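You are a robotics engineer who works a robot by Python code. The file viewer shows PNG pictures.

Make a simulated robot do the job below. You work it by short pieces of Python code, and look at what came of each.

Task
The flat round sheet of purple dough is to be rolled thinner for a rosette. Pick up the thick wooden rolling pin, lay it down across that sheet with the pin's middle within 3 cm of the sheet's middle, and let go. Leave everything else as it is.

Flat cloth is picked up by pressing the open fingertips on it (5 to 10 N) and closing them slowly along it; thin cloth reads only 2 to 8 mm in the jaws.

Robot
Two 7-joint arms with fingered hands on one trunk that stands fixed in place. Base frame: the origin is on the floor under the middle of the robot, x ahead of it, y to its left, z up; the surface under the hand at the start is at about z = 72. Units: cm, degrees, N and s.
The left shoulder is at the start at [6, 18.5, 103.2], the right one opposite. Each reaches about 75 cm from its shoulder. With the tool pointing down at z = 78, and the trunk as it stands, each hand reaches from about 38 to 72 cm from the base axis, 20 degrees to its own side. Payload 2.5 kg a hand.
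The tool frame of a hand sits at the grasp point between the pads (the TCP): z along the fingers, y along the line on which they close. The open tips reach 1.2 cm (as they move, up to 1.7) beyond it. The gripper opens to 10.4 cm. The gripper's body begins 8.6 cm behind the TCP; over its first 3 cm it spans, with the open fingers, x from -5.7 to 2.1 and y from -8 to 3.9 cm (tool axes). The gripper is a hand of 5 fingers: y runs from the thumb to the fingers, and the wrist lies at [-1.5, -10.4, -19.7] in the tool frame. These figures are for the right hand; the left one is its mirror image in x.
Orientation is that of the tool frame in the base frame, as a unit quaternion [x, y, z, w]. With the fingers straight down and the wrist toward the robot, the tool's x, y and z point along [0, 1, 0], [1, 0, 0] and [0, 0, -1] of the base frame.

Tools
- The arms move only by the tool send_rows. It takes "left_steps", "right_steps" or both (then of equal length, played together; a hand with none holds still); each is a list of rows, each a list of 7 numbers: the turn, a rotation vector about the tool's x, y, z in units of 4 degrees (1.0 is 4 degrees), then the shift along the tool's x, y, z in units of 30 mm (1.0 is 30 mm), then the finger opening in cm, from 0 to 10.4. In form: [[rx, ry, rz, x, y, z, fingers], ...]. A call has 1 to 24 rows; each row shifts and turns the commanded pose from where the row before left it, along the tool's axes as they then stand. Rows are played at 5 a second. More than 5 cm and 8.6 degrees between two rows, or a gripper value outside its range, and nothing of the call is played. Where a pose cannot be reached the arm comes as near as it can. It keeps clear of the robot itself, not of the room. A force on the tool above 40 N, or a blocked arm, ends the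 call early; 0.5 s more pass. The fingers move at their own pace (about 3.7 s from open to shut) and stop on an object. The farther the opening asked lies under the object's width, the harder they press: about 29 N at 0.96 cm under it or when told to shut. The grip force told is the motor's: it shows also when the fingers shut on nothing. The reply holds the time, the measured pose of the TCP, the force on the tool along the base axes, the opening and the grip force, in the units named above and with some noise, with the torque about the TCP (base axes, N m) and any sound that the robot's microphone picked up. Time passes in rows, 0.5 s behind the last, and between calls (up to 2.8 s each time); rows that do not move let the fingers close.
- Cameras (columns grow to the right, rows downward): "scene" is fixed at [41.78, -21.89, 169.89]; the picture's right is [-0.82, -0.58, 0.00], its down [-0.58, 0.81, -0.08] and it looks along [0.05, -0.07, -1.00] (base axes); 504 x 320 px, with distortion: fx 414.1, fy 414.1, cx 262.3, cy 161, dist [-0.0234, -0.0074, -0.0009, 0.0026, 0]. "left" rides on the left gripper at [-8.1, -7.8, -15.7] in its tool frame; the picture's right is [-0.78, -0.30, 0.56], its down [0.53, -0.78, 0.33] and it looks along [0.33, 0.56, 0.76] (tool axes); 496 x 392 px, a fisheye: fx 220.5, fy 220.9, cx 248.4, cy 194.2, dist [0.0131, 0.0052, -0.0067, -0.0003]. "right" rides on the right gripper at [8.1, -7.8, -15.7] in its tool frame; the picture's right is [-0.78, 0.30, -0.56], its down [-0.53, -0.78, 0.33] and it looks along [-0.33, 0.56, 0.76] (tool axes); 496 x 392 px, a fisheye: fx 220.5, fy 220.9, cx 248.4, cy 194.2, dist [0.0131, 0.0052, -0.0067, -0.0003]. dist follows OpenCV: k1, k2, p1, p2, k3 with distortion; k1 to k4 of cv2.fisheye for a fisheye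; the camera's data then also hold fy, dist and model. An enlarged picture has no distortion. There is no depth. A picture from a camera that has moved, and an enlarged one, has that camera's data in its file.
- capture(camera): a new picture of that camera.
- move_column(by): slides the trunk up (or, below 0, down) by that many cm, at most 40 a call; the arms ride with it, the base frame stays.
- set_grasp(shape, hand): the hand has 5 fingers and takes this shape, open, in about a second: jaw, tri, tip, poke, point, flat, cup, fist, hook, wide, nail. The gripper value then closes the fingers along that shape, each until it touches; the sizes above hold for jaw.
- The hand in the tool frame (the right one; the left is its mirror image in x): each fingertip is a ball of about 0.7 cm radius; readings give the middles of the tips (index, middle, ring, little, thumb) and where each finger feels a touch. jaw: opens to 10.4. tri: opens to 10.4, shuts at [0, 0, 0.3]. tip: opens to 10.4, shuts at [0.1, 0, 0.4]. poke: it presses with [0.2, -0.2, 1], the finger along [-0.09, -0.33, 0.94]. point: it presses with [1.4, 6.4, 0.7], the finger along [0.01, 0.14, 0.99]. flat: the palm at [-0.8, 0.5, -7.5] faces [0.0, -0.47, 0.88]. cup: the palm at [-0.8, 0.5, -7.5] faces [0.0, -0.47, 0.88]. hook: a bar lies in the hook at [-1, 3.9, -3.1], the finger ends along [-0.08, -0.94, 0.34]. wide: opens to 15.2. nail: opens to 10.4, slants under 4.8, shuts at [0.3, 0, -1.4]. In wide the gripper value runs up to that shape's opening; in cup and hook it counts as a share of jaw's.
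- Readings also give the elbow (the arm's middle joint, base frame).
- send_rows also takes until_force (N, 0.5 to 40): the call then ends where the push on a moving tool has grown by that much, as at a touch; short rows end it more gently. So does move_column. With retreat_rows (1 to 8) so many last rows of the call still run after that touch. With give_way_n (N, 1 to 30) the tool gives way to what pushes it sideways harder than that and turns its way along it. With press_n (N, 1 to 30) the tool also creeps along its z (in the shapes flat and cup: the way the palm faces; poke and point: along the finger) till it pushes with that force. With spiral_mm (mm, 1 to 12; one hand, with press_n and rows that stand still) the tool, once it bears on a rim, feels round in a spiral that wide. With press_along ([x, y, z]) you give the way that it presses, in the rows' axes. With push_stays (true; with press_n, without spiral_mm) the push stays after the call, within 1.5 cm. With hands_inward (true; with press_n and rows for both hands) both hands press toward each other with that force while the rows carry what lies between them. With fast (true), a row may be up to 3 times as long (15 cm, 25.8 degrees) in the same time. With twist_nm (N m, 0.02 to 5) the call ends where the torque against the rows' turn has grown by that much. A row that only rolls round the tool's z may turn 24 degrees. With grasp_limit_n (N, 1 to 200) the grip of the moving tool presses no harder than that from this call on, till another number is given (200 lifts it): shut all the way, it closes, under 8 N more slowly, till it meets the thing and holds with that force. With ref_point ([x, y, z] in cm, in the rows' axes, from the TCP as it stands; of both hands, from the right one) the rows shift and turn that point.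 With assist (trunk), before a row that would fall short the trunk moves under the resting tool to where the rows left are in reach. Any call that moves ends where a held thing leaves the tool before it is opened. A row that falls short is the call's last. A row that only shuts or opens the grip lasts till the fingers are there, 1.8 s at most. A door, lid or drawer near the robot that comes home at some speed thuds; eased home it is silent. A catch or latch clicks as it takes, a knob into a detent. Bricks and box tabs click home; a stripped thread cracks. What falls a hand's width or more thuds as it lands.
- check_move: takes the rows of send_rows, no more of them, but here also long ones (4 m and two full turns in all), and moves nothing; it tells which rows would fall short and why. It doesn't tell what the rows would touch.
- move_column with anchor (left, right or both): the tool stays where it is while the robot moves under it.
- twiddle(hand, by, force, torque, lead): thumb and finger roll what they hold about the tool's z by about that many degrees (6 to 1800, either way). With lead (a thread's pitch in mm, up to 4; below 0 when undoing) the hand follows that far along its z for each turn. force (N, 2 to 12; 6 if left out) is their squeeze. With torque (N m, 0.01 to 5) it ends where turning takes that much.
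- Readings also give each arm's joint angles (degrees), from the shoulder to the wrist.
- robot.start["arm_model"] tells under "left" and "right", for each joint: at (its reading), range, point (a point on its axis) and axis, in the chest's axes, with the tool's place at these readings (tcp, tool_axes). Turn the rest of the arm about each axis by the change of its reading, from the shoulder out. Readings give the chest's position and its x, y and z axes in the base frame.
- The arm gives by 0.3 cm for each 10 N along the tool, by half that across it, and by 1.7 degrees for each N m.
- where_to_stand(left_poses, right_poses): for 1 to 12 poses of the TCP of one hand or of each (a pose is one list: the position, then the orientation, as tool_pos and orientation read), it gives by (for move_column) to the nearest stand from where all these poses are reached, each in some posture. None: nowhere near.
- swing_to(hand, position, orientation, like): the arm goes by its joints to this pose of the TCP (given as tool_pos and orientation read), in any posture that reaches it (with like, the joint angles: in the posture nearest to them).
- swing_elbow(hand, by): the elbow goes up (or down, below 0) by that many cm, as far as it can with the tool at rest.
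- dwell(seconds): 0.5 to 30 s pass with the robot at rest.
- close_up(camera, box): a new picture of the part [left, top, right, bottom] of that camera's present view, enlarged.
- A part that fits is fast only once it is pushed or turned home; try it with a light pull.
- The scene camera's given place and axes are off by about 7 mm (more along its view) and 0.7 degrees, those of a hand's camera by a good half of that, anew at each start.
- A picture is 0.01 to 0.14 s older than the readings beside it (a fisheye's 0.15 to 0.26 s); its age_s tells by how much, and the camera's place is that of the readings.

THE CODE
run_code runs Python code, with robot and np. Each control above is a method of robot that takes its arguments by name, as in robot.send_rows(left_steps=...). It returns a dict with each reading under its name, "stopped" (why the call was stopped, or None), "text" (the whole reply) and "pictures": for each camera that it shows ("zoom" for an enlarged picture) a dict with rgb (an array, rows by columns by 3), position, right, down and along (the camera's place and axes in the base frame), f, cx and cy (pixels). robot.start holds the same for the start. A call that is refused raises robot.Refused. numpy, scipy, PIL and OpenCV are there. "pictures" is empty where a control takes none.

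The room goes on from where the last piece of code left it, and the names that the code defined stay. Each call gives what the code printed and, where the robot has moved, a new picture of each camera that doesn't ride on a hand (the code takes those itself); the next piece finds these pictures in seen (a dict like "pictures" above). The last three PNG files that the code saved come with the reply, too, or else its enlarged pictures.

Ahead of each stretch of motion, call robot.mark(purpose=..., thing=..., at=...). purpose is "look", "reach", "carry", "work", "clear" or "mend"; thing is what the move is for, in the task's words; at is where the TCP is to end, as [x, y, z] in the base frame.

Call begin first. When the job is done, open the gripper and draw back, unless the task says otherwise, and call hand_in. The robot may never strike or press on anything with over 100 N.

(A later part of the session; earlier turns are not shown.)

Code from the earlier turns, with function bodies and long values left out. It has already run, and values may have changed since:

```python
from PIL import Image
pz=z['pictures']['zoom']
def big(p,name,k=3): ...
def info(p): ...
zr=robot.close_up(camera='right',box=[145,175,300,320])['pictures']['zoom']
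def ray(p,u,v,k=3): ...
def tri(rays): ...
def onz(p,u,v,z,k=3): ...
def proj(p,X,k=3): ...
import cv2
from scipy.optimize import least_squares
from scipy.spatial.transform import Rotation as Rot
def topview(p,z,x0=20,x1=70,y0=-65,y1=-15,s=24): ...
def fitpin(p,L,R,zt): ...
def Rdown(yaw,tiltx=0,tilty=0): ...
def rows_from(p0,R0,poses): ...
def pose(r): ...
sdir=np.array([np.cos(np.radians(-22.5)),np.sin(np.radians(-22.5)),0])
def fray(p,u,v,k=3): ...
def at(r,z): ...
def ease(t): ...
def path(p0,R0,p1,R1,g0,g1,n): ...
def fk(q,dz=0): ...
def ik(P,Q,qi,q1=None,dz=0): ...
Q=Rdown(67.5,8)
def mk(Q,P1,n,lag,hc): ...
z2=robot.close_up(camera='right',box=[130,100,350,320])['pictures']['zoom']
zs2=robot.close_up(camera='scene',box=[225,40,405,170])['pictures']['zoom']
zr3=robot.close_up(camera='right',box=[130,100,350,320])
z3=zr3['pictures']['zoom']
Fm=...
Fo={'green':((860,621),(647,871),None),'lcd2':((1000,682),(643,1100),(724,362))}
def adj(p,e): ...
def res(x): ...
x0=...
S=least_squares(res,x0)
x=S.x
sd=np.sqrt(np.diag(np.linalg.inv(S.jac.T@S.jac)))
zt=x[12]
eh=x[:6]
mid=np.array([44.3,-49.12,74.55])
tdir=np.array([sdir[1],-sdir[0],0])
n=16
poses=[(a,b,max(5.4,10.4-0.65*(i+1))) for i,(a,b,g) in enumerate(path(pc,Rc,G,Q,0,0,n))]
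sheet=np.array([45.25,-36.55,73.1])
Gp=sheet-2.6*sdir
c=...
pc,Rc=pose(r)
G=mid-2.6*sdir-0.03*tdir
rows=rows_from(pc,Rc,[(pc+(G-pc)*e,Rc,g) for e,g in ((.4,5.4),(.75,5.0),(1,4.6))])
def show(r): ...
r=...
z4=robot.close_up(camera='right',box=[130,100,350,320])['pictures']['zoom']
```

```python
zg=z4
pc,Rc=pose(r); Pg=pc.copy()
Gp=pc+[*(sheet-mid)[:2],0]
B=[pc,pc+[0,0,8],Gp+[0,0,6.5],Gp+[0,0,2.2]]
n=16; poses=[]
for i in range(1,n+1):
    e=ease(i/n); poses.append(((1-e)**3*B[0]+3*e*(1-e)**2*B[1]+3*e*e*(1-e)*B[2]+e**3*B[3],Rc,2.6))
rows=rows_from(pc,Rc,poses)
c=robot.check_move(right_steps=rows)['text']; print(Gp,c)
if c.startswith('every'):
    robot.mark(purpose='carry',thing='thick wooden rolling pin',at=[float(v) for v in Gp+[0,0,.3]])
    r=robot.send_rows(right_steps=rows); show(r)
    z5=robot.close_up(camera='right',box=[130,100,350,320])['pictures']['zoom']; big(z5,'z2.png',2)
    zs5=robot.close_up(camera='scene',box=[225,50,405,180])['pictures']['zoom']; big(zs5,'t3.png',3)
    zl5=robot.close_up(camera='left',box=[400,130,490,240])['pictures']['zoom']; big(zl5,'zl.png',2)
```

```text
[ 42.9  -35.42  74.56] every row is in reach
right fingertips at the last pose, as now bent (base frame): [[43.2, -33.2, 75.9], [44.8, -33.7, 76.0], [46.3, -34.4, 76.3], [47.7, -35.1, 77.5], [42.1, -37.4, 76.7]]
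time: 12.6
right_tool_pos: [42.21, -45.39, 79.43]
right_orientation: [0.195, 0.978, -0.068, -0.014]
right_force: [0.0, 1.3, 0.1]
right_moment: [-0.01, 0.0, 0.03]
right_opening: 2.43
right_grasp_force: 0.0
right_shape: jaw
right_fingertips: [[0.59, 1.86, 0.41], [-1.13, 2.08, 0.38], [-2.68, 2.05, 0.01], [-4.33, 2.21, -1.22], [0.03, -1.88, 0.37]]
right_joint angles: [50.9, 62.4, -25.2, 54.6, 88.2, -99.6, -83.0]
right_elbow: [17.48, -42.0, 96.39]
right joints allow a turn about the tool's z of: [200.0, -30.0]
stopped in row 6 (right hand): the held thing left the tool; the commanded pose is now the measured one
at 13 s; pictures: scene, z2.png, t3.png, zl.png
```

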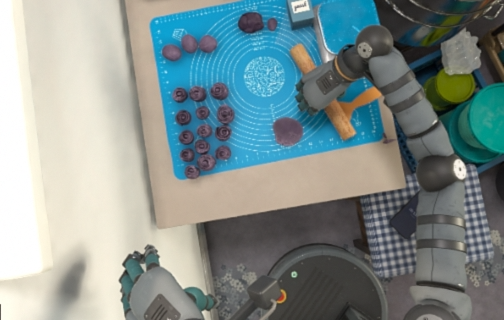

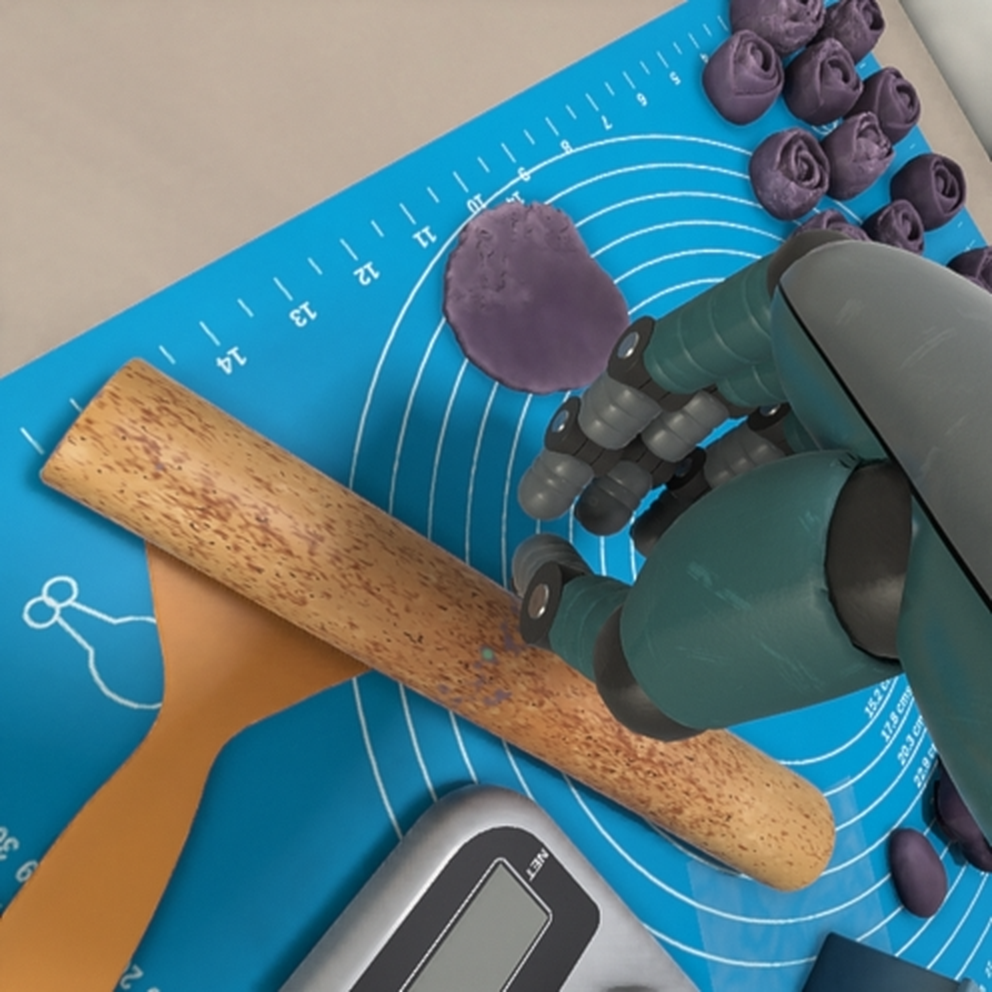

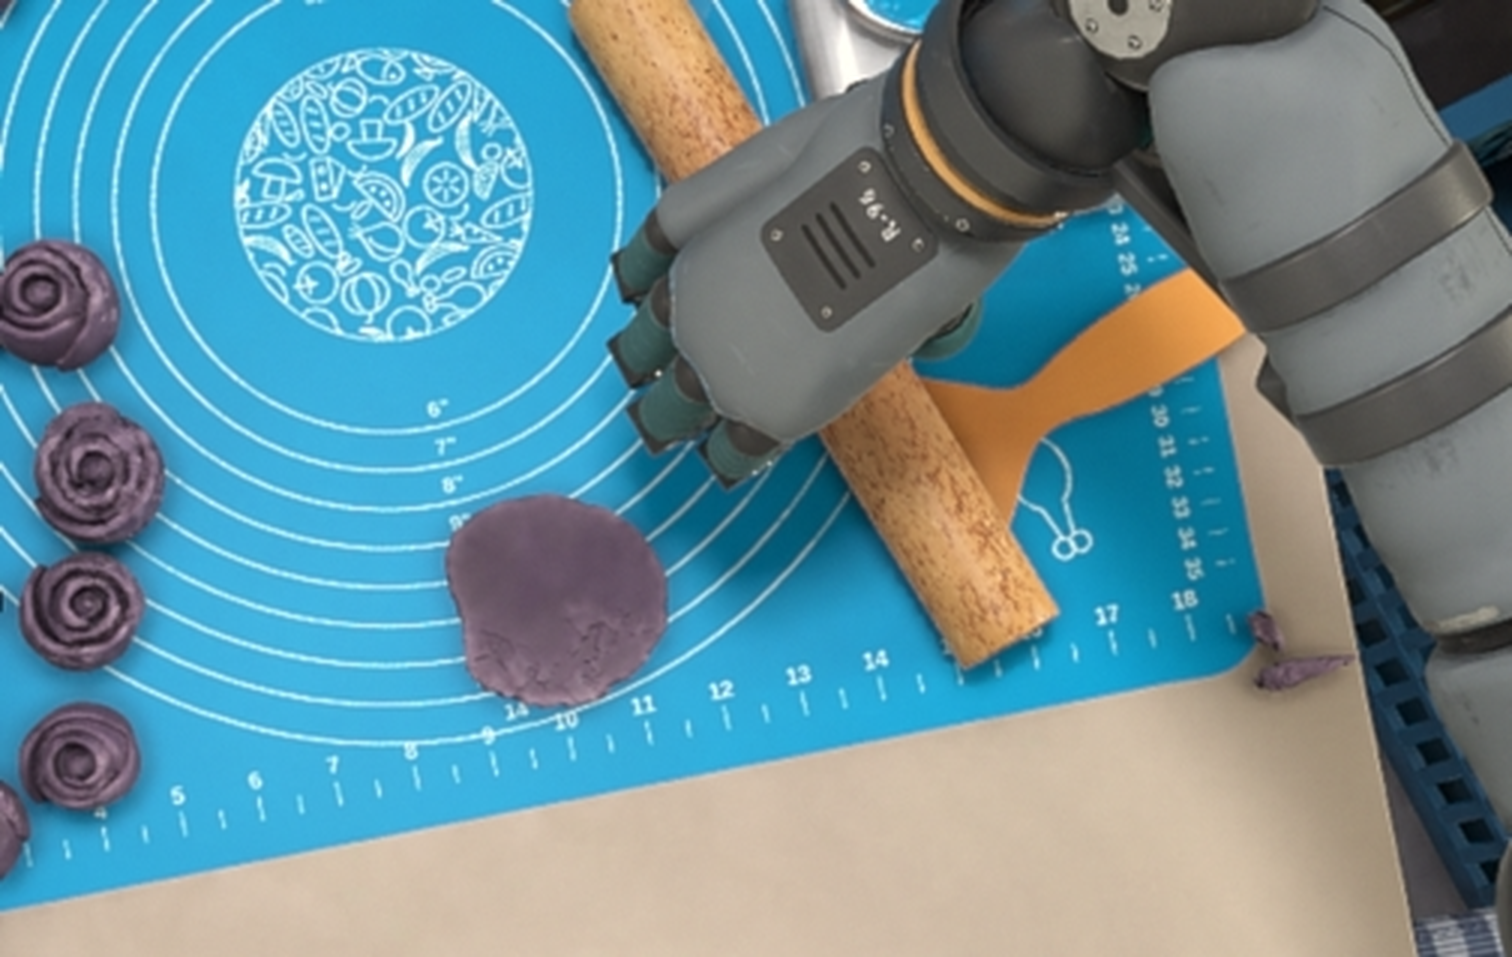

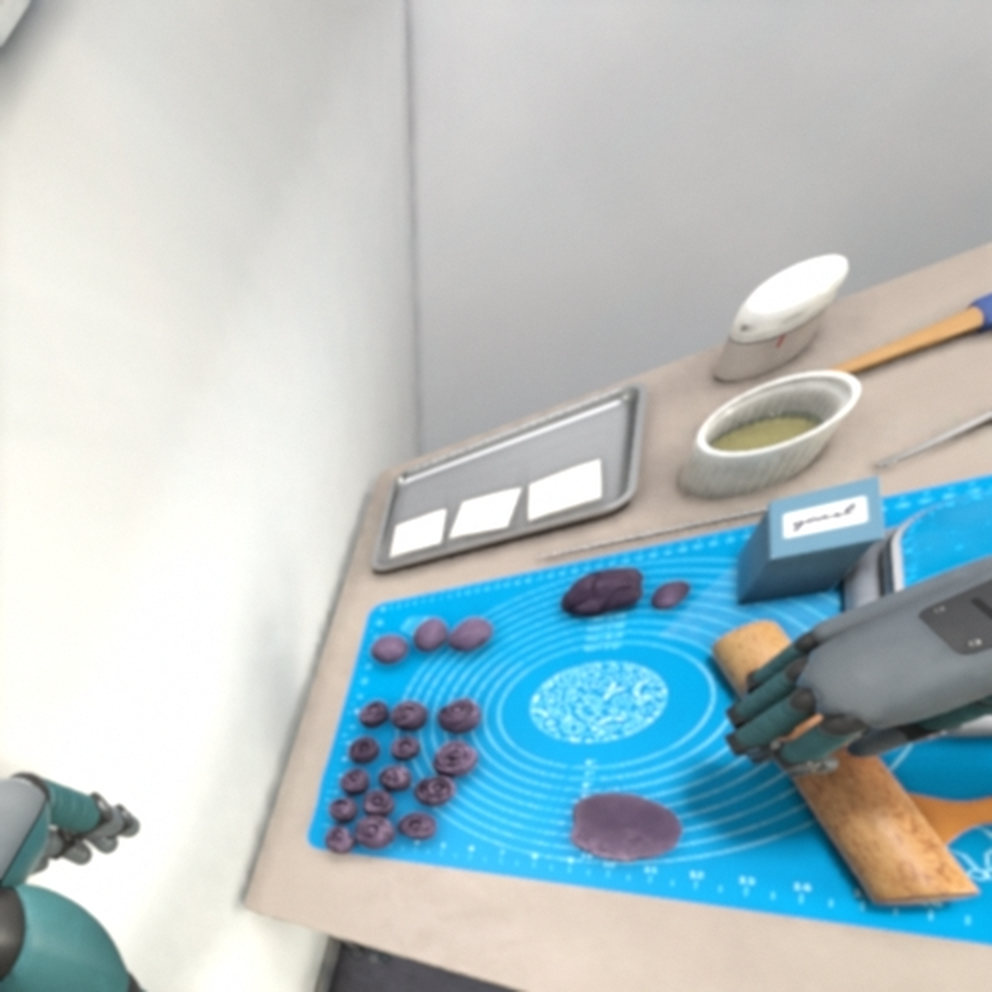

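```python
z6=robot.close_up(camera='right',box=[130,100,350,320])['pictures']['zoom']
def k2(L): return [(1.5*a,1.5*b) for a,b in L]
for zt_ in (72.2,72.5,72.8):
    print(zt_,fitpin(adj(z5,eh),k2([(142,361),(350,488),(430,538),(510,588),(770,757)]),k2([(46,486),(147,543),(370,668),(507,743),(700,850)]),zt_))
    print(zt_,'grasp view',fitpin(adj(zg,eh),k2([(207,234),(420,380),(507,440),(650,538)]),k2([(101,378),(193,433),(445,587),(790,780),(880,838)]),zt_))
for n,a,b in (('14',(353,787),(286,236)),('13',(317,672),(364,189)),('12',(284,556),(432,151)),('11',(247,443),(494,118)),('dr',(562,1050),(96,480))):
    print(n,*tri([ray(adj(zr,eh),*a),ray(adj(zg,eh),*b,2)]))
# thumb geometry in the tool frame at the grasp
Rg=Rc
for nm,uv in (('IP',(520,655)),('MP',(625,700)),('tip',(510,622))):
    o,d=ray(zg,*uv,2); o=Rg.inv().apply(o-Pg); d=Rg.inv().apply(d)
    print(nm,[o+d*(xx-o[0])/d[0] for xx in (0,0.5,1.0)])
for t in ([0.59,1.86,0.41],[-1.13,2.08,0.38],[0.03,-1.88,0.37]):
    pc,Rc2=pose(r); print(t,np.round(proj(z5,pc+Rc2.apply(t),2)),np.round(proj(adj(z5,eh),pc+Rc2.apply(t),2)))
Image.fromarray(topview(adj(z6,eh),74.4,30,60,-62,-37,40)).save('t2.png')
zf=robot.close_up(camera='right',box=[225,170,305,260])['pictures']['zoom']
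im=cv2.resize(zf['rgb'],None,fx=2,fy=2,interpolation=cv2.INTER_CUBIC)
for t in r['right_fingertips']:
    X=pc+Rc2.apply(t); u,v=proj(adj(zf,eh),X,2); rad=0.7/np.linalg.norm(X-zf['position'])*zf['f']*2
    cv2.circle(im,(int(u),int(v)),int(rad),(255,0,0),1)
Image.fromarray(im).save('zf.png')
```

```text
72.2 (array([-43.84, -52.93,   1.88]), array([-0.08,  0.02,  0.04,  0.06, -0.05, -0.02, -0.  ,  0.02,  0.  ,
       -0.  ]))
72.2 grasp view (array([-44.68, -53.31,   1.79]), array([ 0.03,  0.01, -0.01, -0.03, -0.03, -0.01,  0.11, -0.1 ,  0.03]))
72.5 (array([-43.9 , -52.99,   1.85]), array([-0.08,  0.02,  0.04,  0.06, -0.05, -0.02, -0.  ,  0.02,  0.  ,
       -0.  ]))
72.5 grasp view (array([-44.79, -53.41,   1.77]), array([ 0.03,  0.01, -0.01, -0.03, -0.03, -0.01,  0.1 , -0.09,  0.03]))
72.8 (array([-43.96, -53.05,   1.83]), array([-0.08,  0.02,  0.04,  0.06, -0.05, -0.02, -0.  ,  0.02,  0.  ,
       -0.  ]))
72.8 grasp view (array([-44.89, -53.52,   1.74]), array([ 0.03,  0.01, -0.01, -0.03, -0.03, -0.01,  0.1 , -0.09,  0.03]))
14 [ 35.6  -40.97  72.88] [0.07, 0.07]
13 [ 37.3  -39.14  73.02] [0.07, 0.07]
12 [ 39.06 -37.34  73.01] [0.04, 0.04]
11 [ 40.85 -35.48  72.93] [0.07, 0.07]
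dr [ 32.67 -47.42  73.11] [0.06, 0.06]
IP [array([ 0.  , -2.61, -0.94]), array([ 0.5 , -2.94, -1.86]), array([ 1.  , -3.27, -2.79])]
MP [array([ 0.  , -3.81, -4.87]), array([ 0.5 , -4.07, -5.55]), array([ 1.  , -4.32, -6.23])]
tip [array([ 0.  , -1.72,  0.  ]), array([ 0.5 , -2.11, -0.98]), array([ 1.  , -2.49, -1.96])]
[0.59, 1.86, 0.41] [534. 484.] [533. 478.]
[-1.13, 2.08, 0.38] [589. 510.] [588. 505.]
[0.03, -1.88, 0.37] [505. 632.] [503. 626.]
at 13 s; pictures: t2.png, zf.png
```

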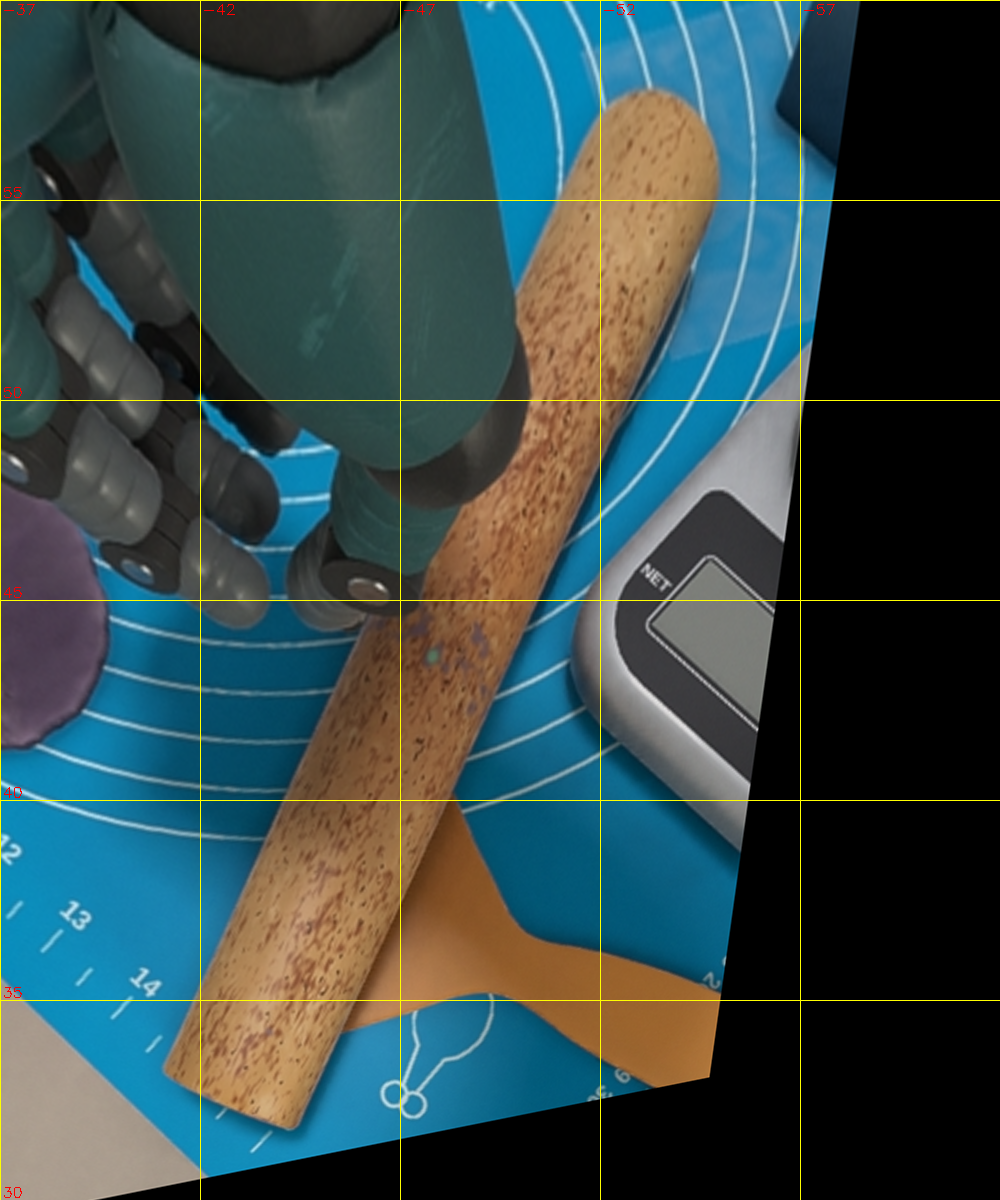

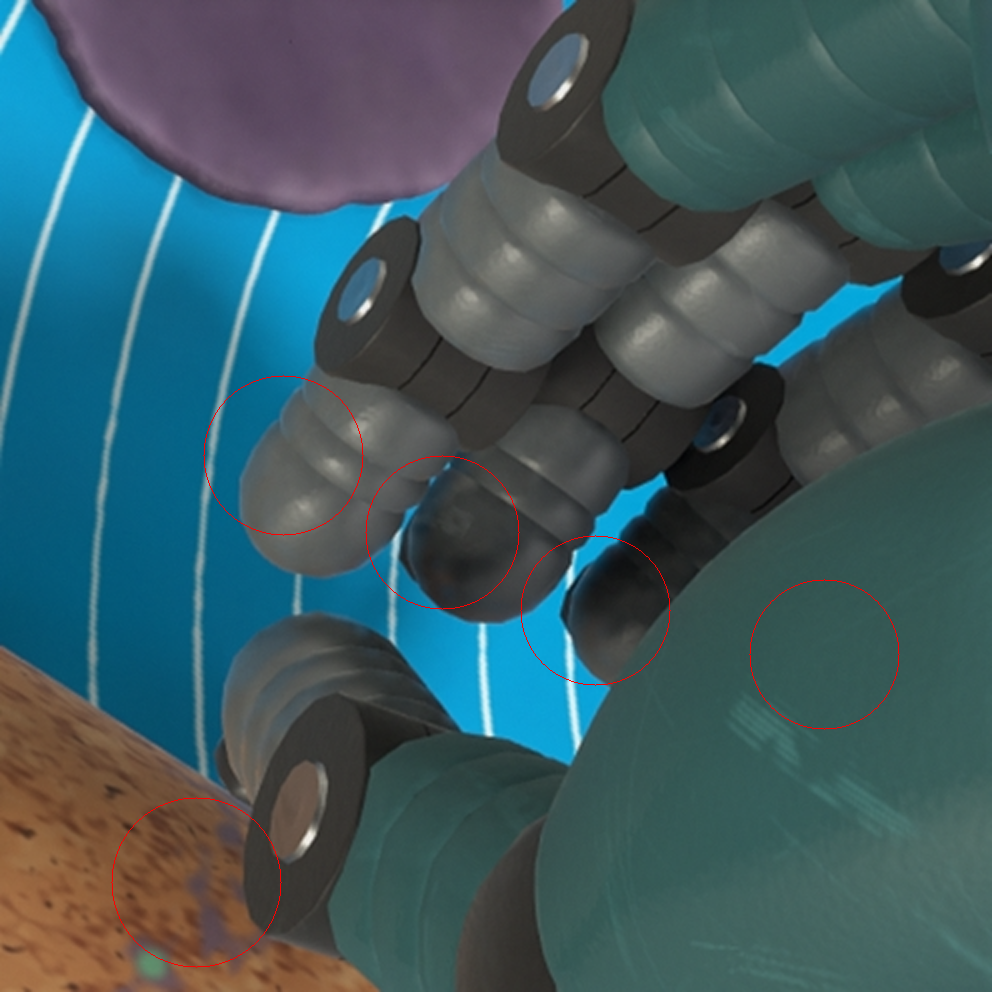

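```python
pc,Rc=pose(r)
Q=Rdown(65.5,6)
A=np.array([42.05,-47.95,78.2])
poses=[(a,b,5.2) for a,b,g in path(pc,Rc,A,Q,0,0,6)]
rows=rows_from(pc,Rc,poses)
c=robot.check_move(right_steps=rows_from(pc,Rc,poses+[(A+[0.5,-0.3,-h],Q,5) for h in (2,4,5)]))['text']; print(c)
if c.startswith('every'):
    robot.mark(purpose='mend',thing='thick wooden rolling pin',at=[42.1,-48.0,73.8])
    r=robot.send_rows(right_steps=rows); show(r)
    z6=robot.close_up(camera='right',box=[125,100,355,330])['pictures']['zoom']; big(z6,'z2.png')
    Image.fromarray(topview(adj(z6,eh),74.4,30,60,-62,-37,40)).save('t2.png')
    zf=robot.close_up(camera='right',box=[215,160,315,270])['pictures']['zoom']
    im=cv2.resize(zf['rgb'],None,fx=2,fy=2,interpolation=cv2.INTER_CUBIC)
    pc,Rc=pose(r)
    for t in r['right_fingertips']:
        X=pc+Rc.apply(t); rad=0.7/np.linalg.norm(X-zf['position'])*zf['f']*2
        u,v=proj(adj(zf,eh),X,2); cv2.circle(im,(int(u),int(v)),int(rad),(255,0,0),1)
        u,v=proj(zf,X,2); cv2.circle(im,(int(u),int(v)),int(rad),(255,255,0),1)
    Image.fromarray(im).save('zf.png')
```

```text
every row is in reach
right fingertips at the last pose, as now bent (base frame): [[42.8, -46.4, 72.5], [44.4, -47.0, 72.5], [45.9, -47.6, 72.9], [47.5, -48.0, 74.1], [41.8, -50.0, 73.0]]
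time: 14.1
right_tool_pos: [42.19, -47.75, 78.06]
right_orientation: [0.213, 0.976, -0.052, -0.01]
right_force: [-0.1, -0.1, -0.1]
right_moment: [-0.01, 0.0, 0.04]
right_opening: 5.03
right_grasp_force: 0.1
right_shape: jaw
right_fingertips: [[0.57, 3.27, 0.48], [-1.12, 3.34, 0.39], [-2.75, 3.25, -0.05], [-4.3, 3.65, -1.25], [-0.04, -3.42, 0.31]]
right_joint angles: [54.7, 60.6, -25.9, 42.6, 86.0, -99.4, -90.8]
right_elbow: [18.59, -41.84, 96.7]
right joints allow a turn about the tool's z of: [60.0, -10.0]
at 14 s; pictures: scene, z2.png, t2.png, zf.png
```

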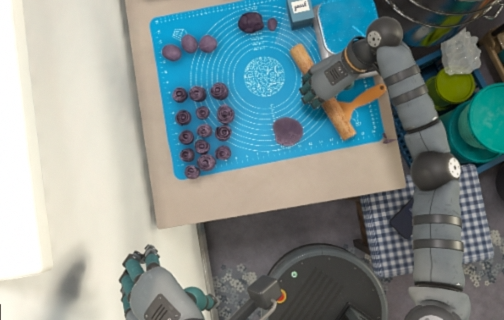

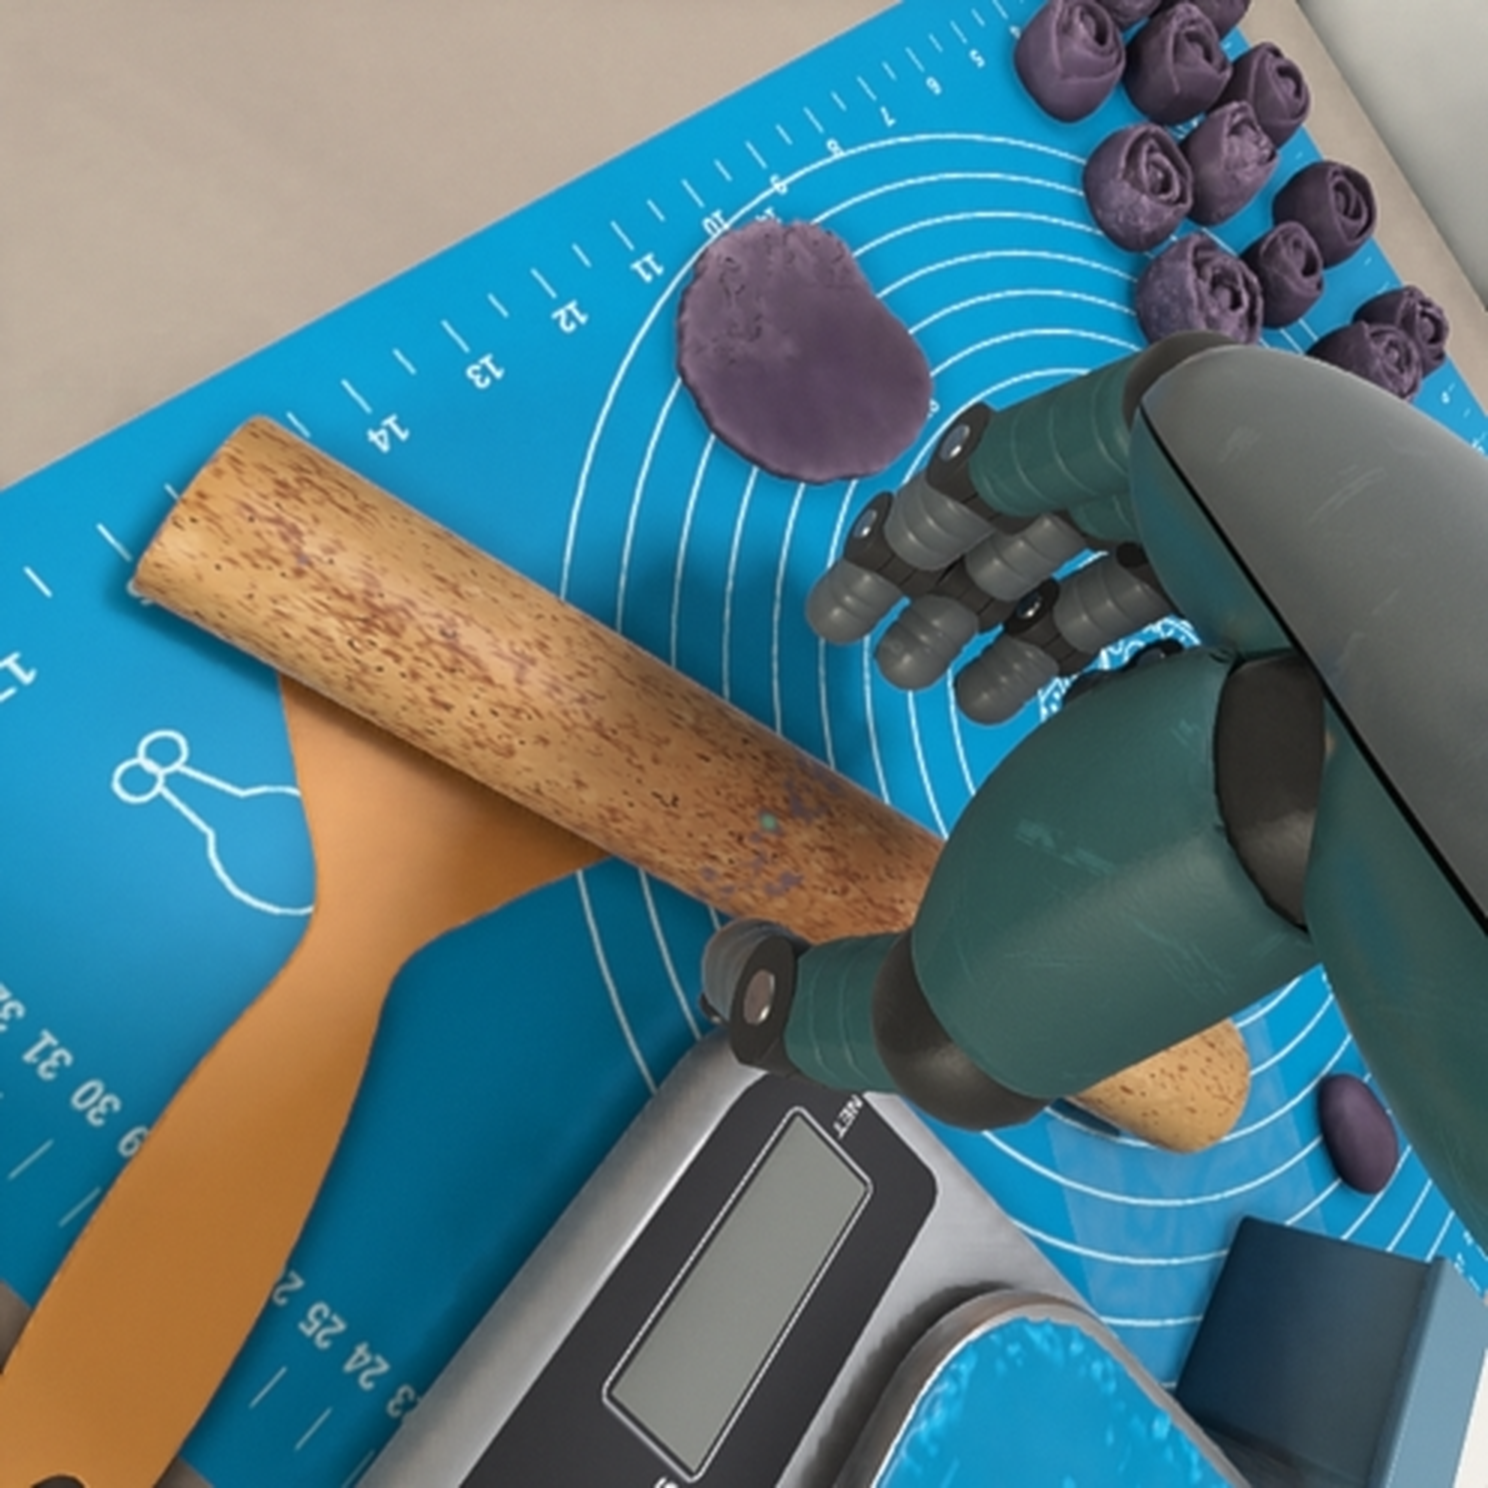

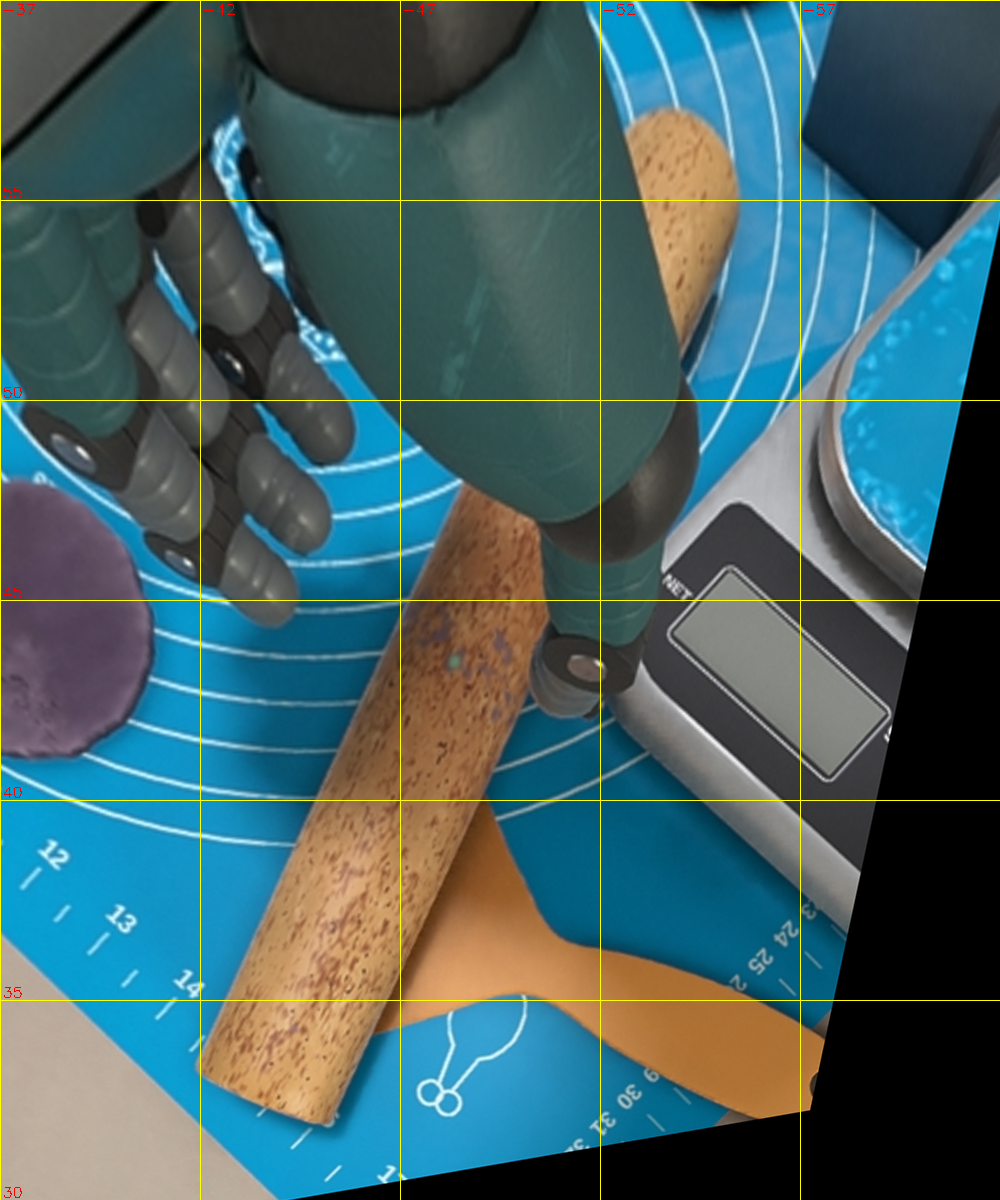

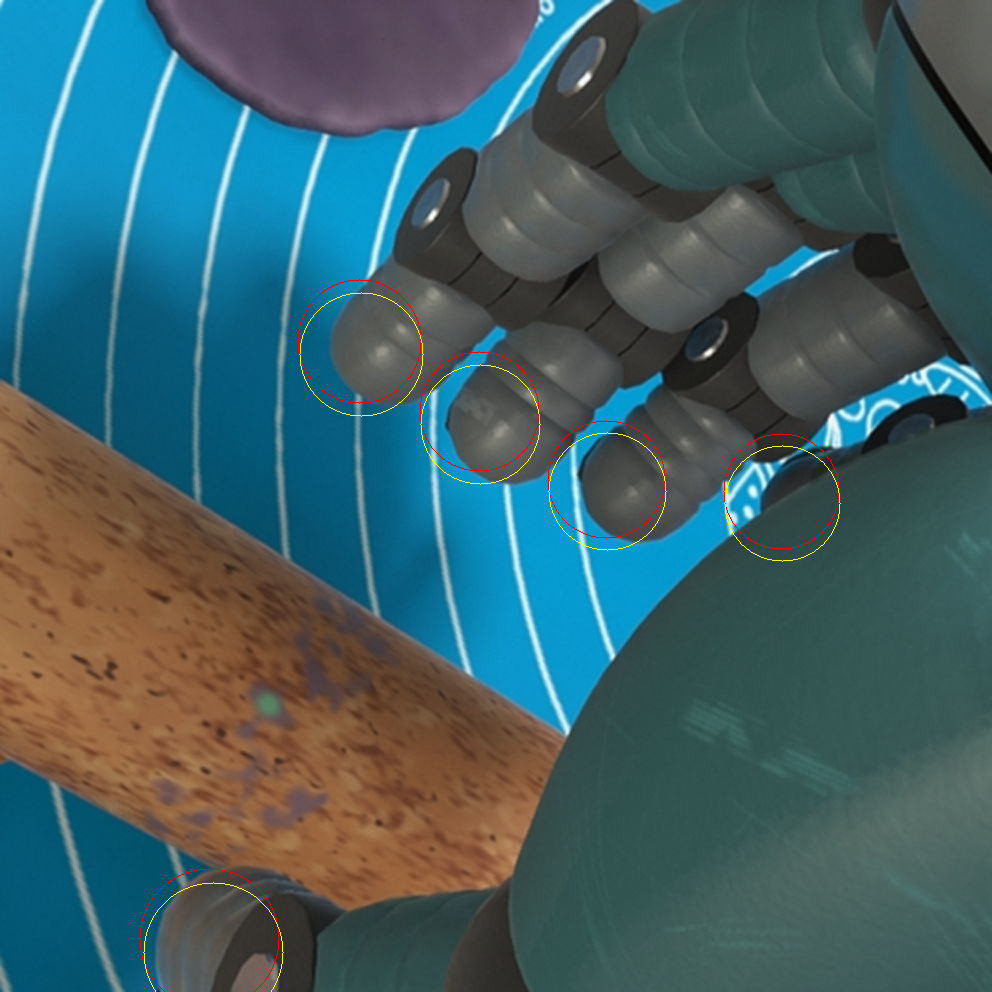

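```python
f,rs=fitpin(adj(z6,eh),[(275,420),(562,598),(672,667),(778,733),(943,842)],[(140,597),(280,677),(610,857),(712,908),(1165,1143)],72.8); print(f,rs)
ang=np.arctan2(f[1]-f[0],20); sdir=np.array([np.cos(ang),np.sin(ang),0]); tdir=np.array([sdir[1],-sdir[0],0]); print(np.degrees(ang))
a0=np.array([35,f[0],74.55])
ne=(onz(adj(z6,eh),252,416,74.55)+onz(adj(z6,eh),130,587,74.55))/2; print(ne)
mid=a0+sdir*((ne-a0)@sdir+12.45); print('mid',mid)
# scale outline (earlier unobstructed view), for heights of its widest part
for uv in [(420,1182),(480,1118),(522,1076),(566,1040),(600,1024),(640,1019),(680,1033),(712,1062)]:
    print(uv,[np.round([(onz(adj(z2,eh),*uv,h)-mid)@sdir,(onz(adj(z2,eh),*uv,h)-mid)@tdir],2) for h in (73.3,74,74.7)])
```

```text
[-44.82 -53.81   1.76] [ 0.06  0.04  0.02  0.01 -0.13 -0.04  0.03  0.09  0.03 -0.11]
-24.22024000746597
[ 32.52 -43.64  74.55]
mid [ 43.85 -48.8   74.55]
(420, 1182) [array([-1.12,  7.59]), array([-1.33,  7.55]), array([-1.54,  7.52])]
(480, 1118) [array([-0.63,  6.05]), array([-0.85,  6.06]), array([-1.07,  6.06])]
(522, 1076) [array([-0.23,  4.96]), array([-0.46,  4.99]), array([-0.7 ,  5.03])]
(566, 1040) [array([0.29, 3.91]), array([0.04, 3.97]), array([-0.2 ,  4.03])]
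(600, 1024) [array([0.83, 3.28]), array([0.58, 3.35]), array([0.32, 3.43])]
(640, 1019) [array([1.65, 2.77]), array([1.37, 2.86]), array([1.09, 2.95])]
(680, 1033) [array([2.71, 2.61]), array([2.4, 2.7]), array([2.09, 2.8 ])]
(712, 1062) [array([3.76, 2.82]), array([3.43, 2.91]), array([3.09, 3.  ])]
at 14 s; pictures: none, as the robot has not moved
```

```python
pc,Rc=pose(r)
Q=Rdown(65.8,5.5)
G=mid-1.45*sdir-0.05*tdir
poses=[]
for e,h in ((.4,77.6),(.8,76.9),(1,76.2),(1,75.5),(1,74.9),(1,74.5),(1,74.2),(1,73.95),(1,73.75),(1,73.55),(1,73.35),(1,73.15),(1,73.0)):
    p=pc+(G-pc)*e; p[2]=h; poses.append((p,Q,5.2))
robot.mark(purpose='mend',thing='thick wooden rolling pin',at=[float(G[0]),float(G[1]),73.7])
r=robot.send_rows(right_steps=rows_from(pc,Rc,poses),until_force=3); show(r)
z7=robot.close_up(camera='right',box=[125,100,355,330])['pictures']['zoom']; big(z7,'z2.png',2)
```

```text
time: 17.4
right_tool_pos: [42.42, -48.45, 73.46]
right_orientation: [0.209, 0.977, -0.044, -0.011]
right_force: [-0.3, -1.0, 1.2]
right_moment: [0.03, 0.0, 0.02]
right_opening: 5.09
right_grasp_force: 0.1
right_shape: jaw
right_fingertips: [[0.57, 3.27, 0.48], [-1.12, 3.34, 0.39], [-2.75, 3.25, -0.05], [-4.3, 3.65, -1.25], [-0.04, -3.42, 0.31]]
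right_joint angles: [57.2, 55.3, -27.5, 28.6, 82.6, -95.9, -101.0]
right_elbow: [20.62, -40.41, 95.8]
right joints allow a turn about the tool's z of: [220.0, 0.0]
stopped in row 13 (right hand): the force on the tool changed by as much as was asked; the commanded pose now lies on the row's line, as far along as the tool got
at 17 s; pictures: scene, z2.png
```

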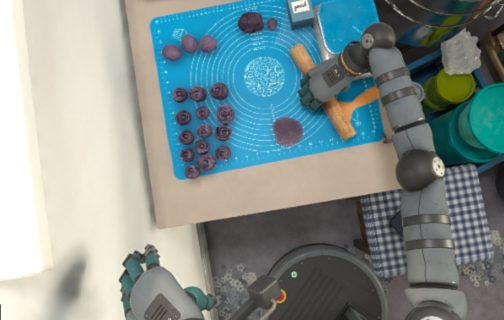

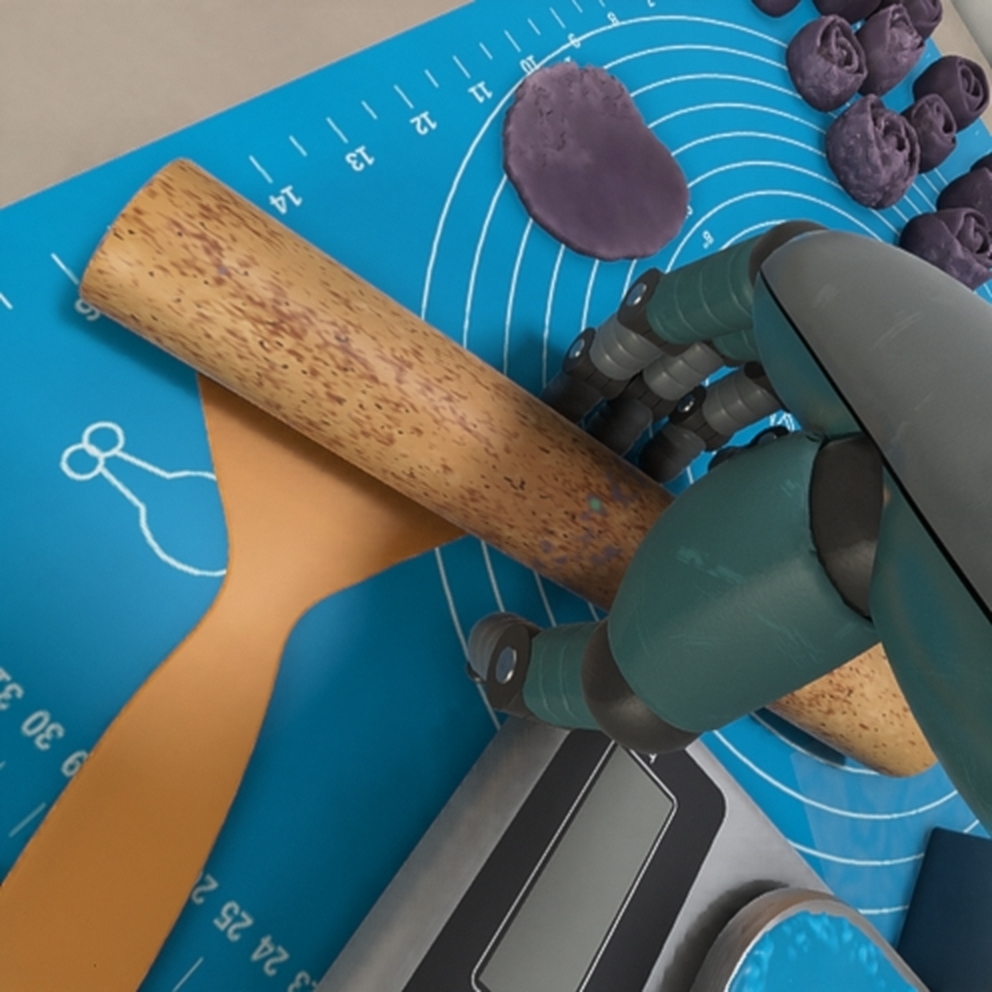

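```python
pc,Rc=pose(r)
G2=pc-0.3*tdir+[0,0,0.18]
rows=rows_from(pc,Rc,[(G2,Rc,g) for g in (4.8,4.2,3.6,3.0,2.4,1.8,1.2,1.2)])
robot.mark(purpose='mend',thing='thick wooden rolling pin',at=[float(v) for v in G2])
r=robot.send_rows(right_steps=rows,grasp_limit_n=25); show(r)
zg=robot.close_up(camera='right',box=[125,100,355,330])['pictures']['zoom']; big(zg,'z2.png',2)
```

```text
time: 20.8
right_tool_pos: [42.69, -48.08, 73.67]
right_orientation: [0.209, 0.977, -0.045, -0.012]
right_force: [0.8, -0.4, -0.2]
right_mean force: [0.05, 0.14, -0.11]
right_moment: [-0.02, 0.01, -0.05]
right_opening: 2.63
right_grasp_force: 25.0
right_shape: jaw
right_fingertips: [[0.57, 2.24, 0.41], [-1.1, 2.21, 0.38], [-2.77, 2.15, 0.02], [-4.18, 1.96, -1.33], [0.15, -1.98, 0.3]]
right_touch: [[0.58, 1.79, 0.3], [-0.96, 1.64, 0.31], [-2.68, 1.71, -0.07], [-4.14, 1.32, -1.01], [0.09, -1.56, 0.15]]
right_joint angles: [56.4, 55.5, -27.1, 30.6, 82.8, -95.8, -99.6]
right_elbow: [20.4, -40.13, 95.71]
right joints allow a turn about the tool's z of: [220.0, 0.0]
at 21 s; pictures: scene, z2.png
```

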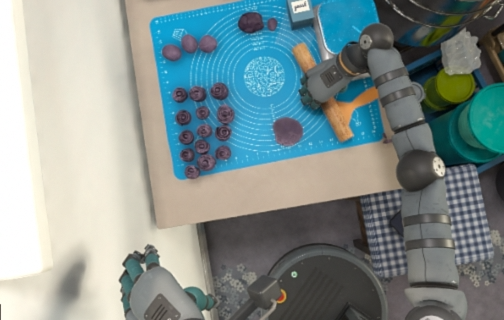

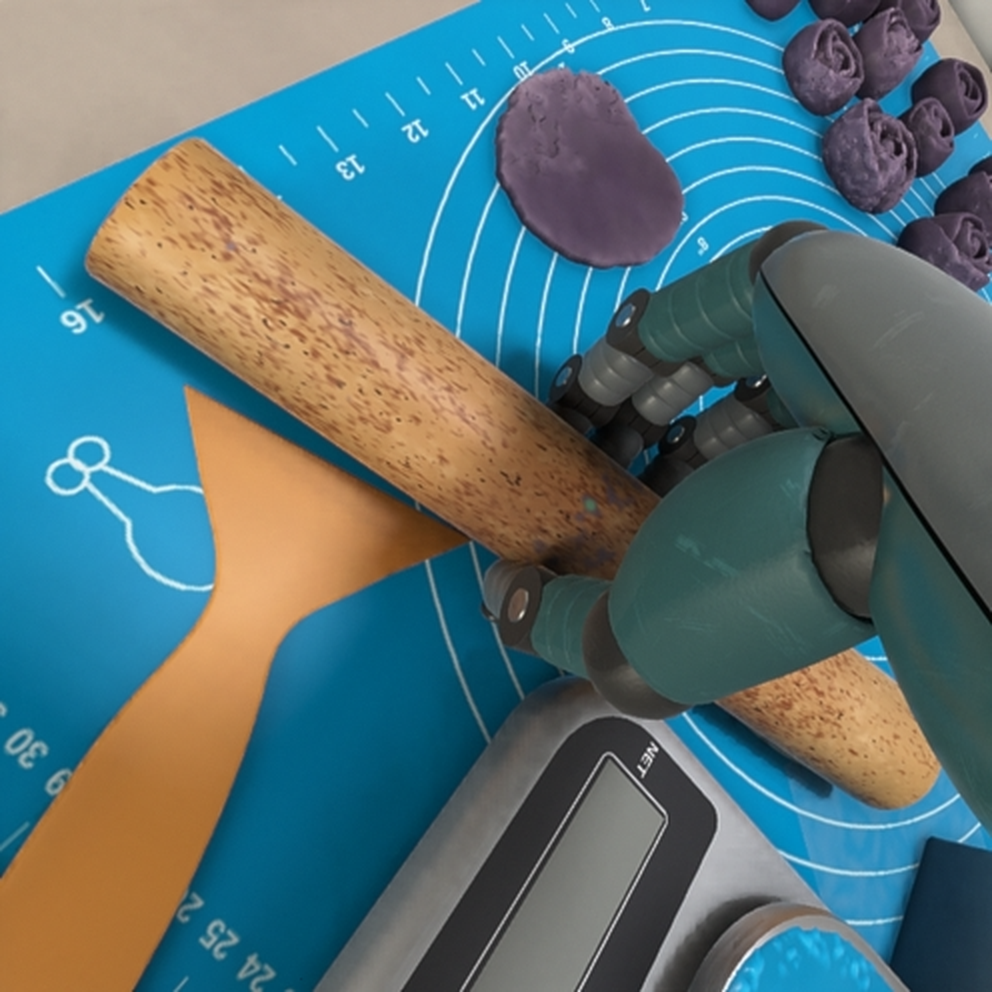

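```python
pc,Rc=pose(r); Pg=pc.copy()
Gp=pc+[*(sheet-mid)[:2],0]
B=[pc,pc+[0,0,7.5],Gp+[0,0,6],Gp+[0,0,2.2]]
n=18; poses=[]
for i in range(1,n+1):
    e=ease(i/n); poses.append(((1-e)**3*B[0]+3*e*(1-e)**2*B[1]+3*e*e*(1-e)*B[2]+e**3*B[3],Rc,1.2))
rows=rows_from(pc,Rc,poses)
c=robot.check_move(right_steps=rows)['text']; print(Gp,c)
if c.startswith('every'):
    robot.mark(purpose='carry',thing='thick wooden rolling pin',at=[float(v) for v in Gp+[0,0,.3]])
    r=robot.send_rows(right_steps=rows); show(r)
    z5=robot.close_up(camera='right',box=[125,100,355,330])['pictures']['zoom']; big(z5,'z2.png',2)
    zs5=robot.close_up(camera='scene',box=[205,65,385,195])['pictures']['zoom']; big(zs5,'t3.png',3)
```

```text
[ 44.09 -35.83  73.67] every row is in reach
right fingertips at the last pose, as now bent (base frame): [[44.3, -33.6, 75.2], [45.9, -34.3, 75.3], [47.4, -35.0, 75.6], [48.6, -35.7, 77.0], [43.1, -37.6, 75.7]]
time: 25.1
right_tool_pos: [44.02, -35.76, 75.83]
right_orientation: [0.209, 0.977, -0.045, -0.013]
right_force: [0.3, -0.1, -1.7]
right_moment: [0.04, 0.01, 0.03]
right_opening: 2.61
right_grasp_force: 24.4
right_shape: jaw
right_fingertips: [[0.57, 2.24, 0.41], [-1.12, 2.22, 0.47], [-2.6, 2.23, -0.07], [-4.18, 1.96, -1.33], [0.15, -1.98, 0.3]]
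right_touch: [[0.53, 1.84, 0.28], [-1.12, 1.75, 0.21], [-2.64, 1.76, -0.16], [-4.23, 1.49, -0.99], [0.08, -1.6, 0.07]]
right_joint angles: [37.4, 58.1, -20.9, 74.3, 89.0, -89.2, -65.9]
right_elbow: [16.6, -40.84, 92.7]
right joints allow a turn about the tool's z of: [220.0, -70.0]
at 25 s; pictures: scene, z2.png, t3.png
```

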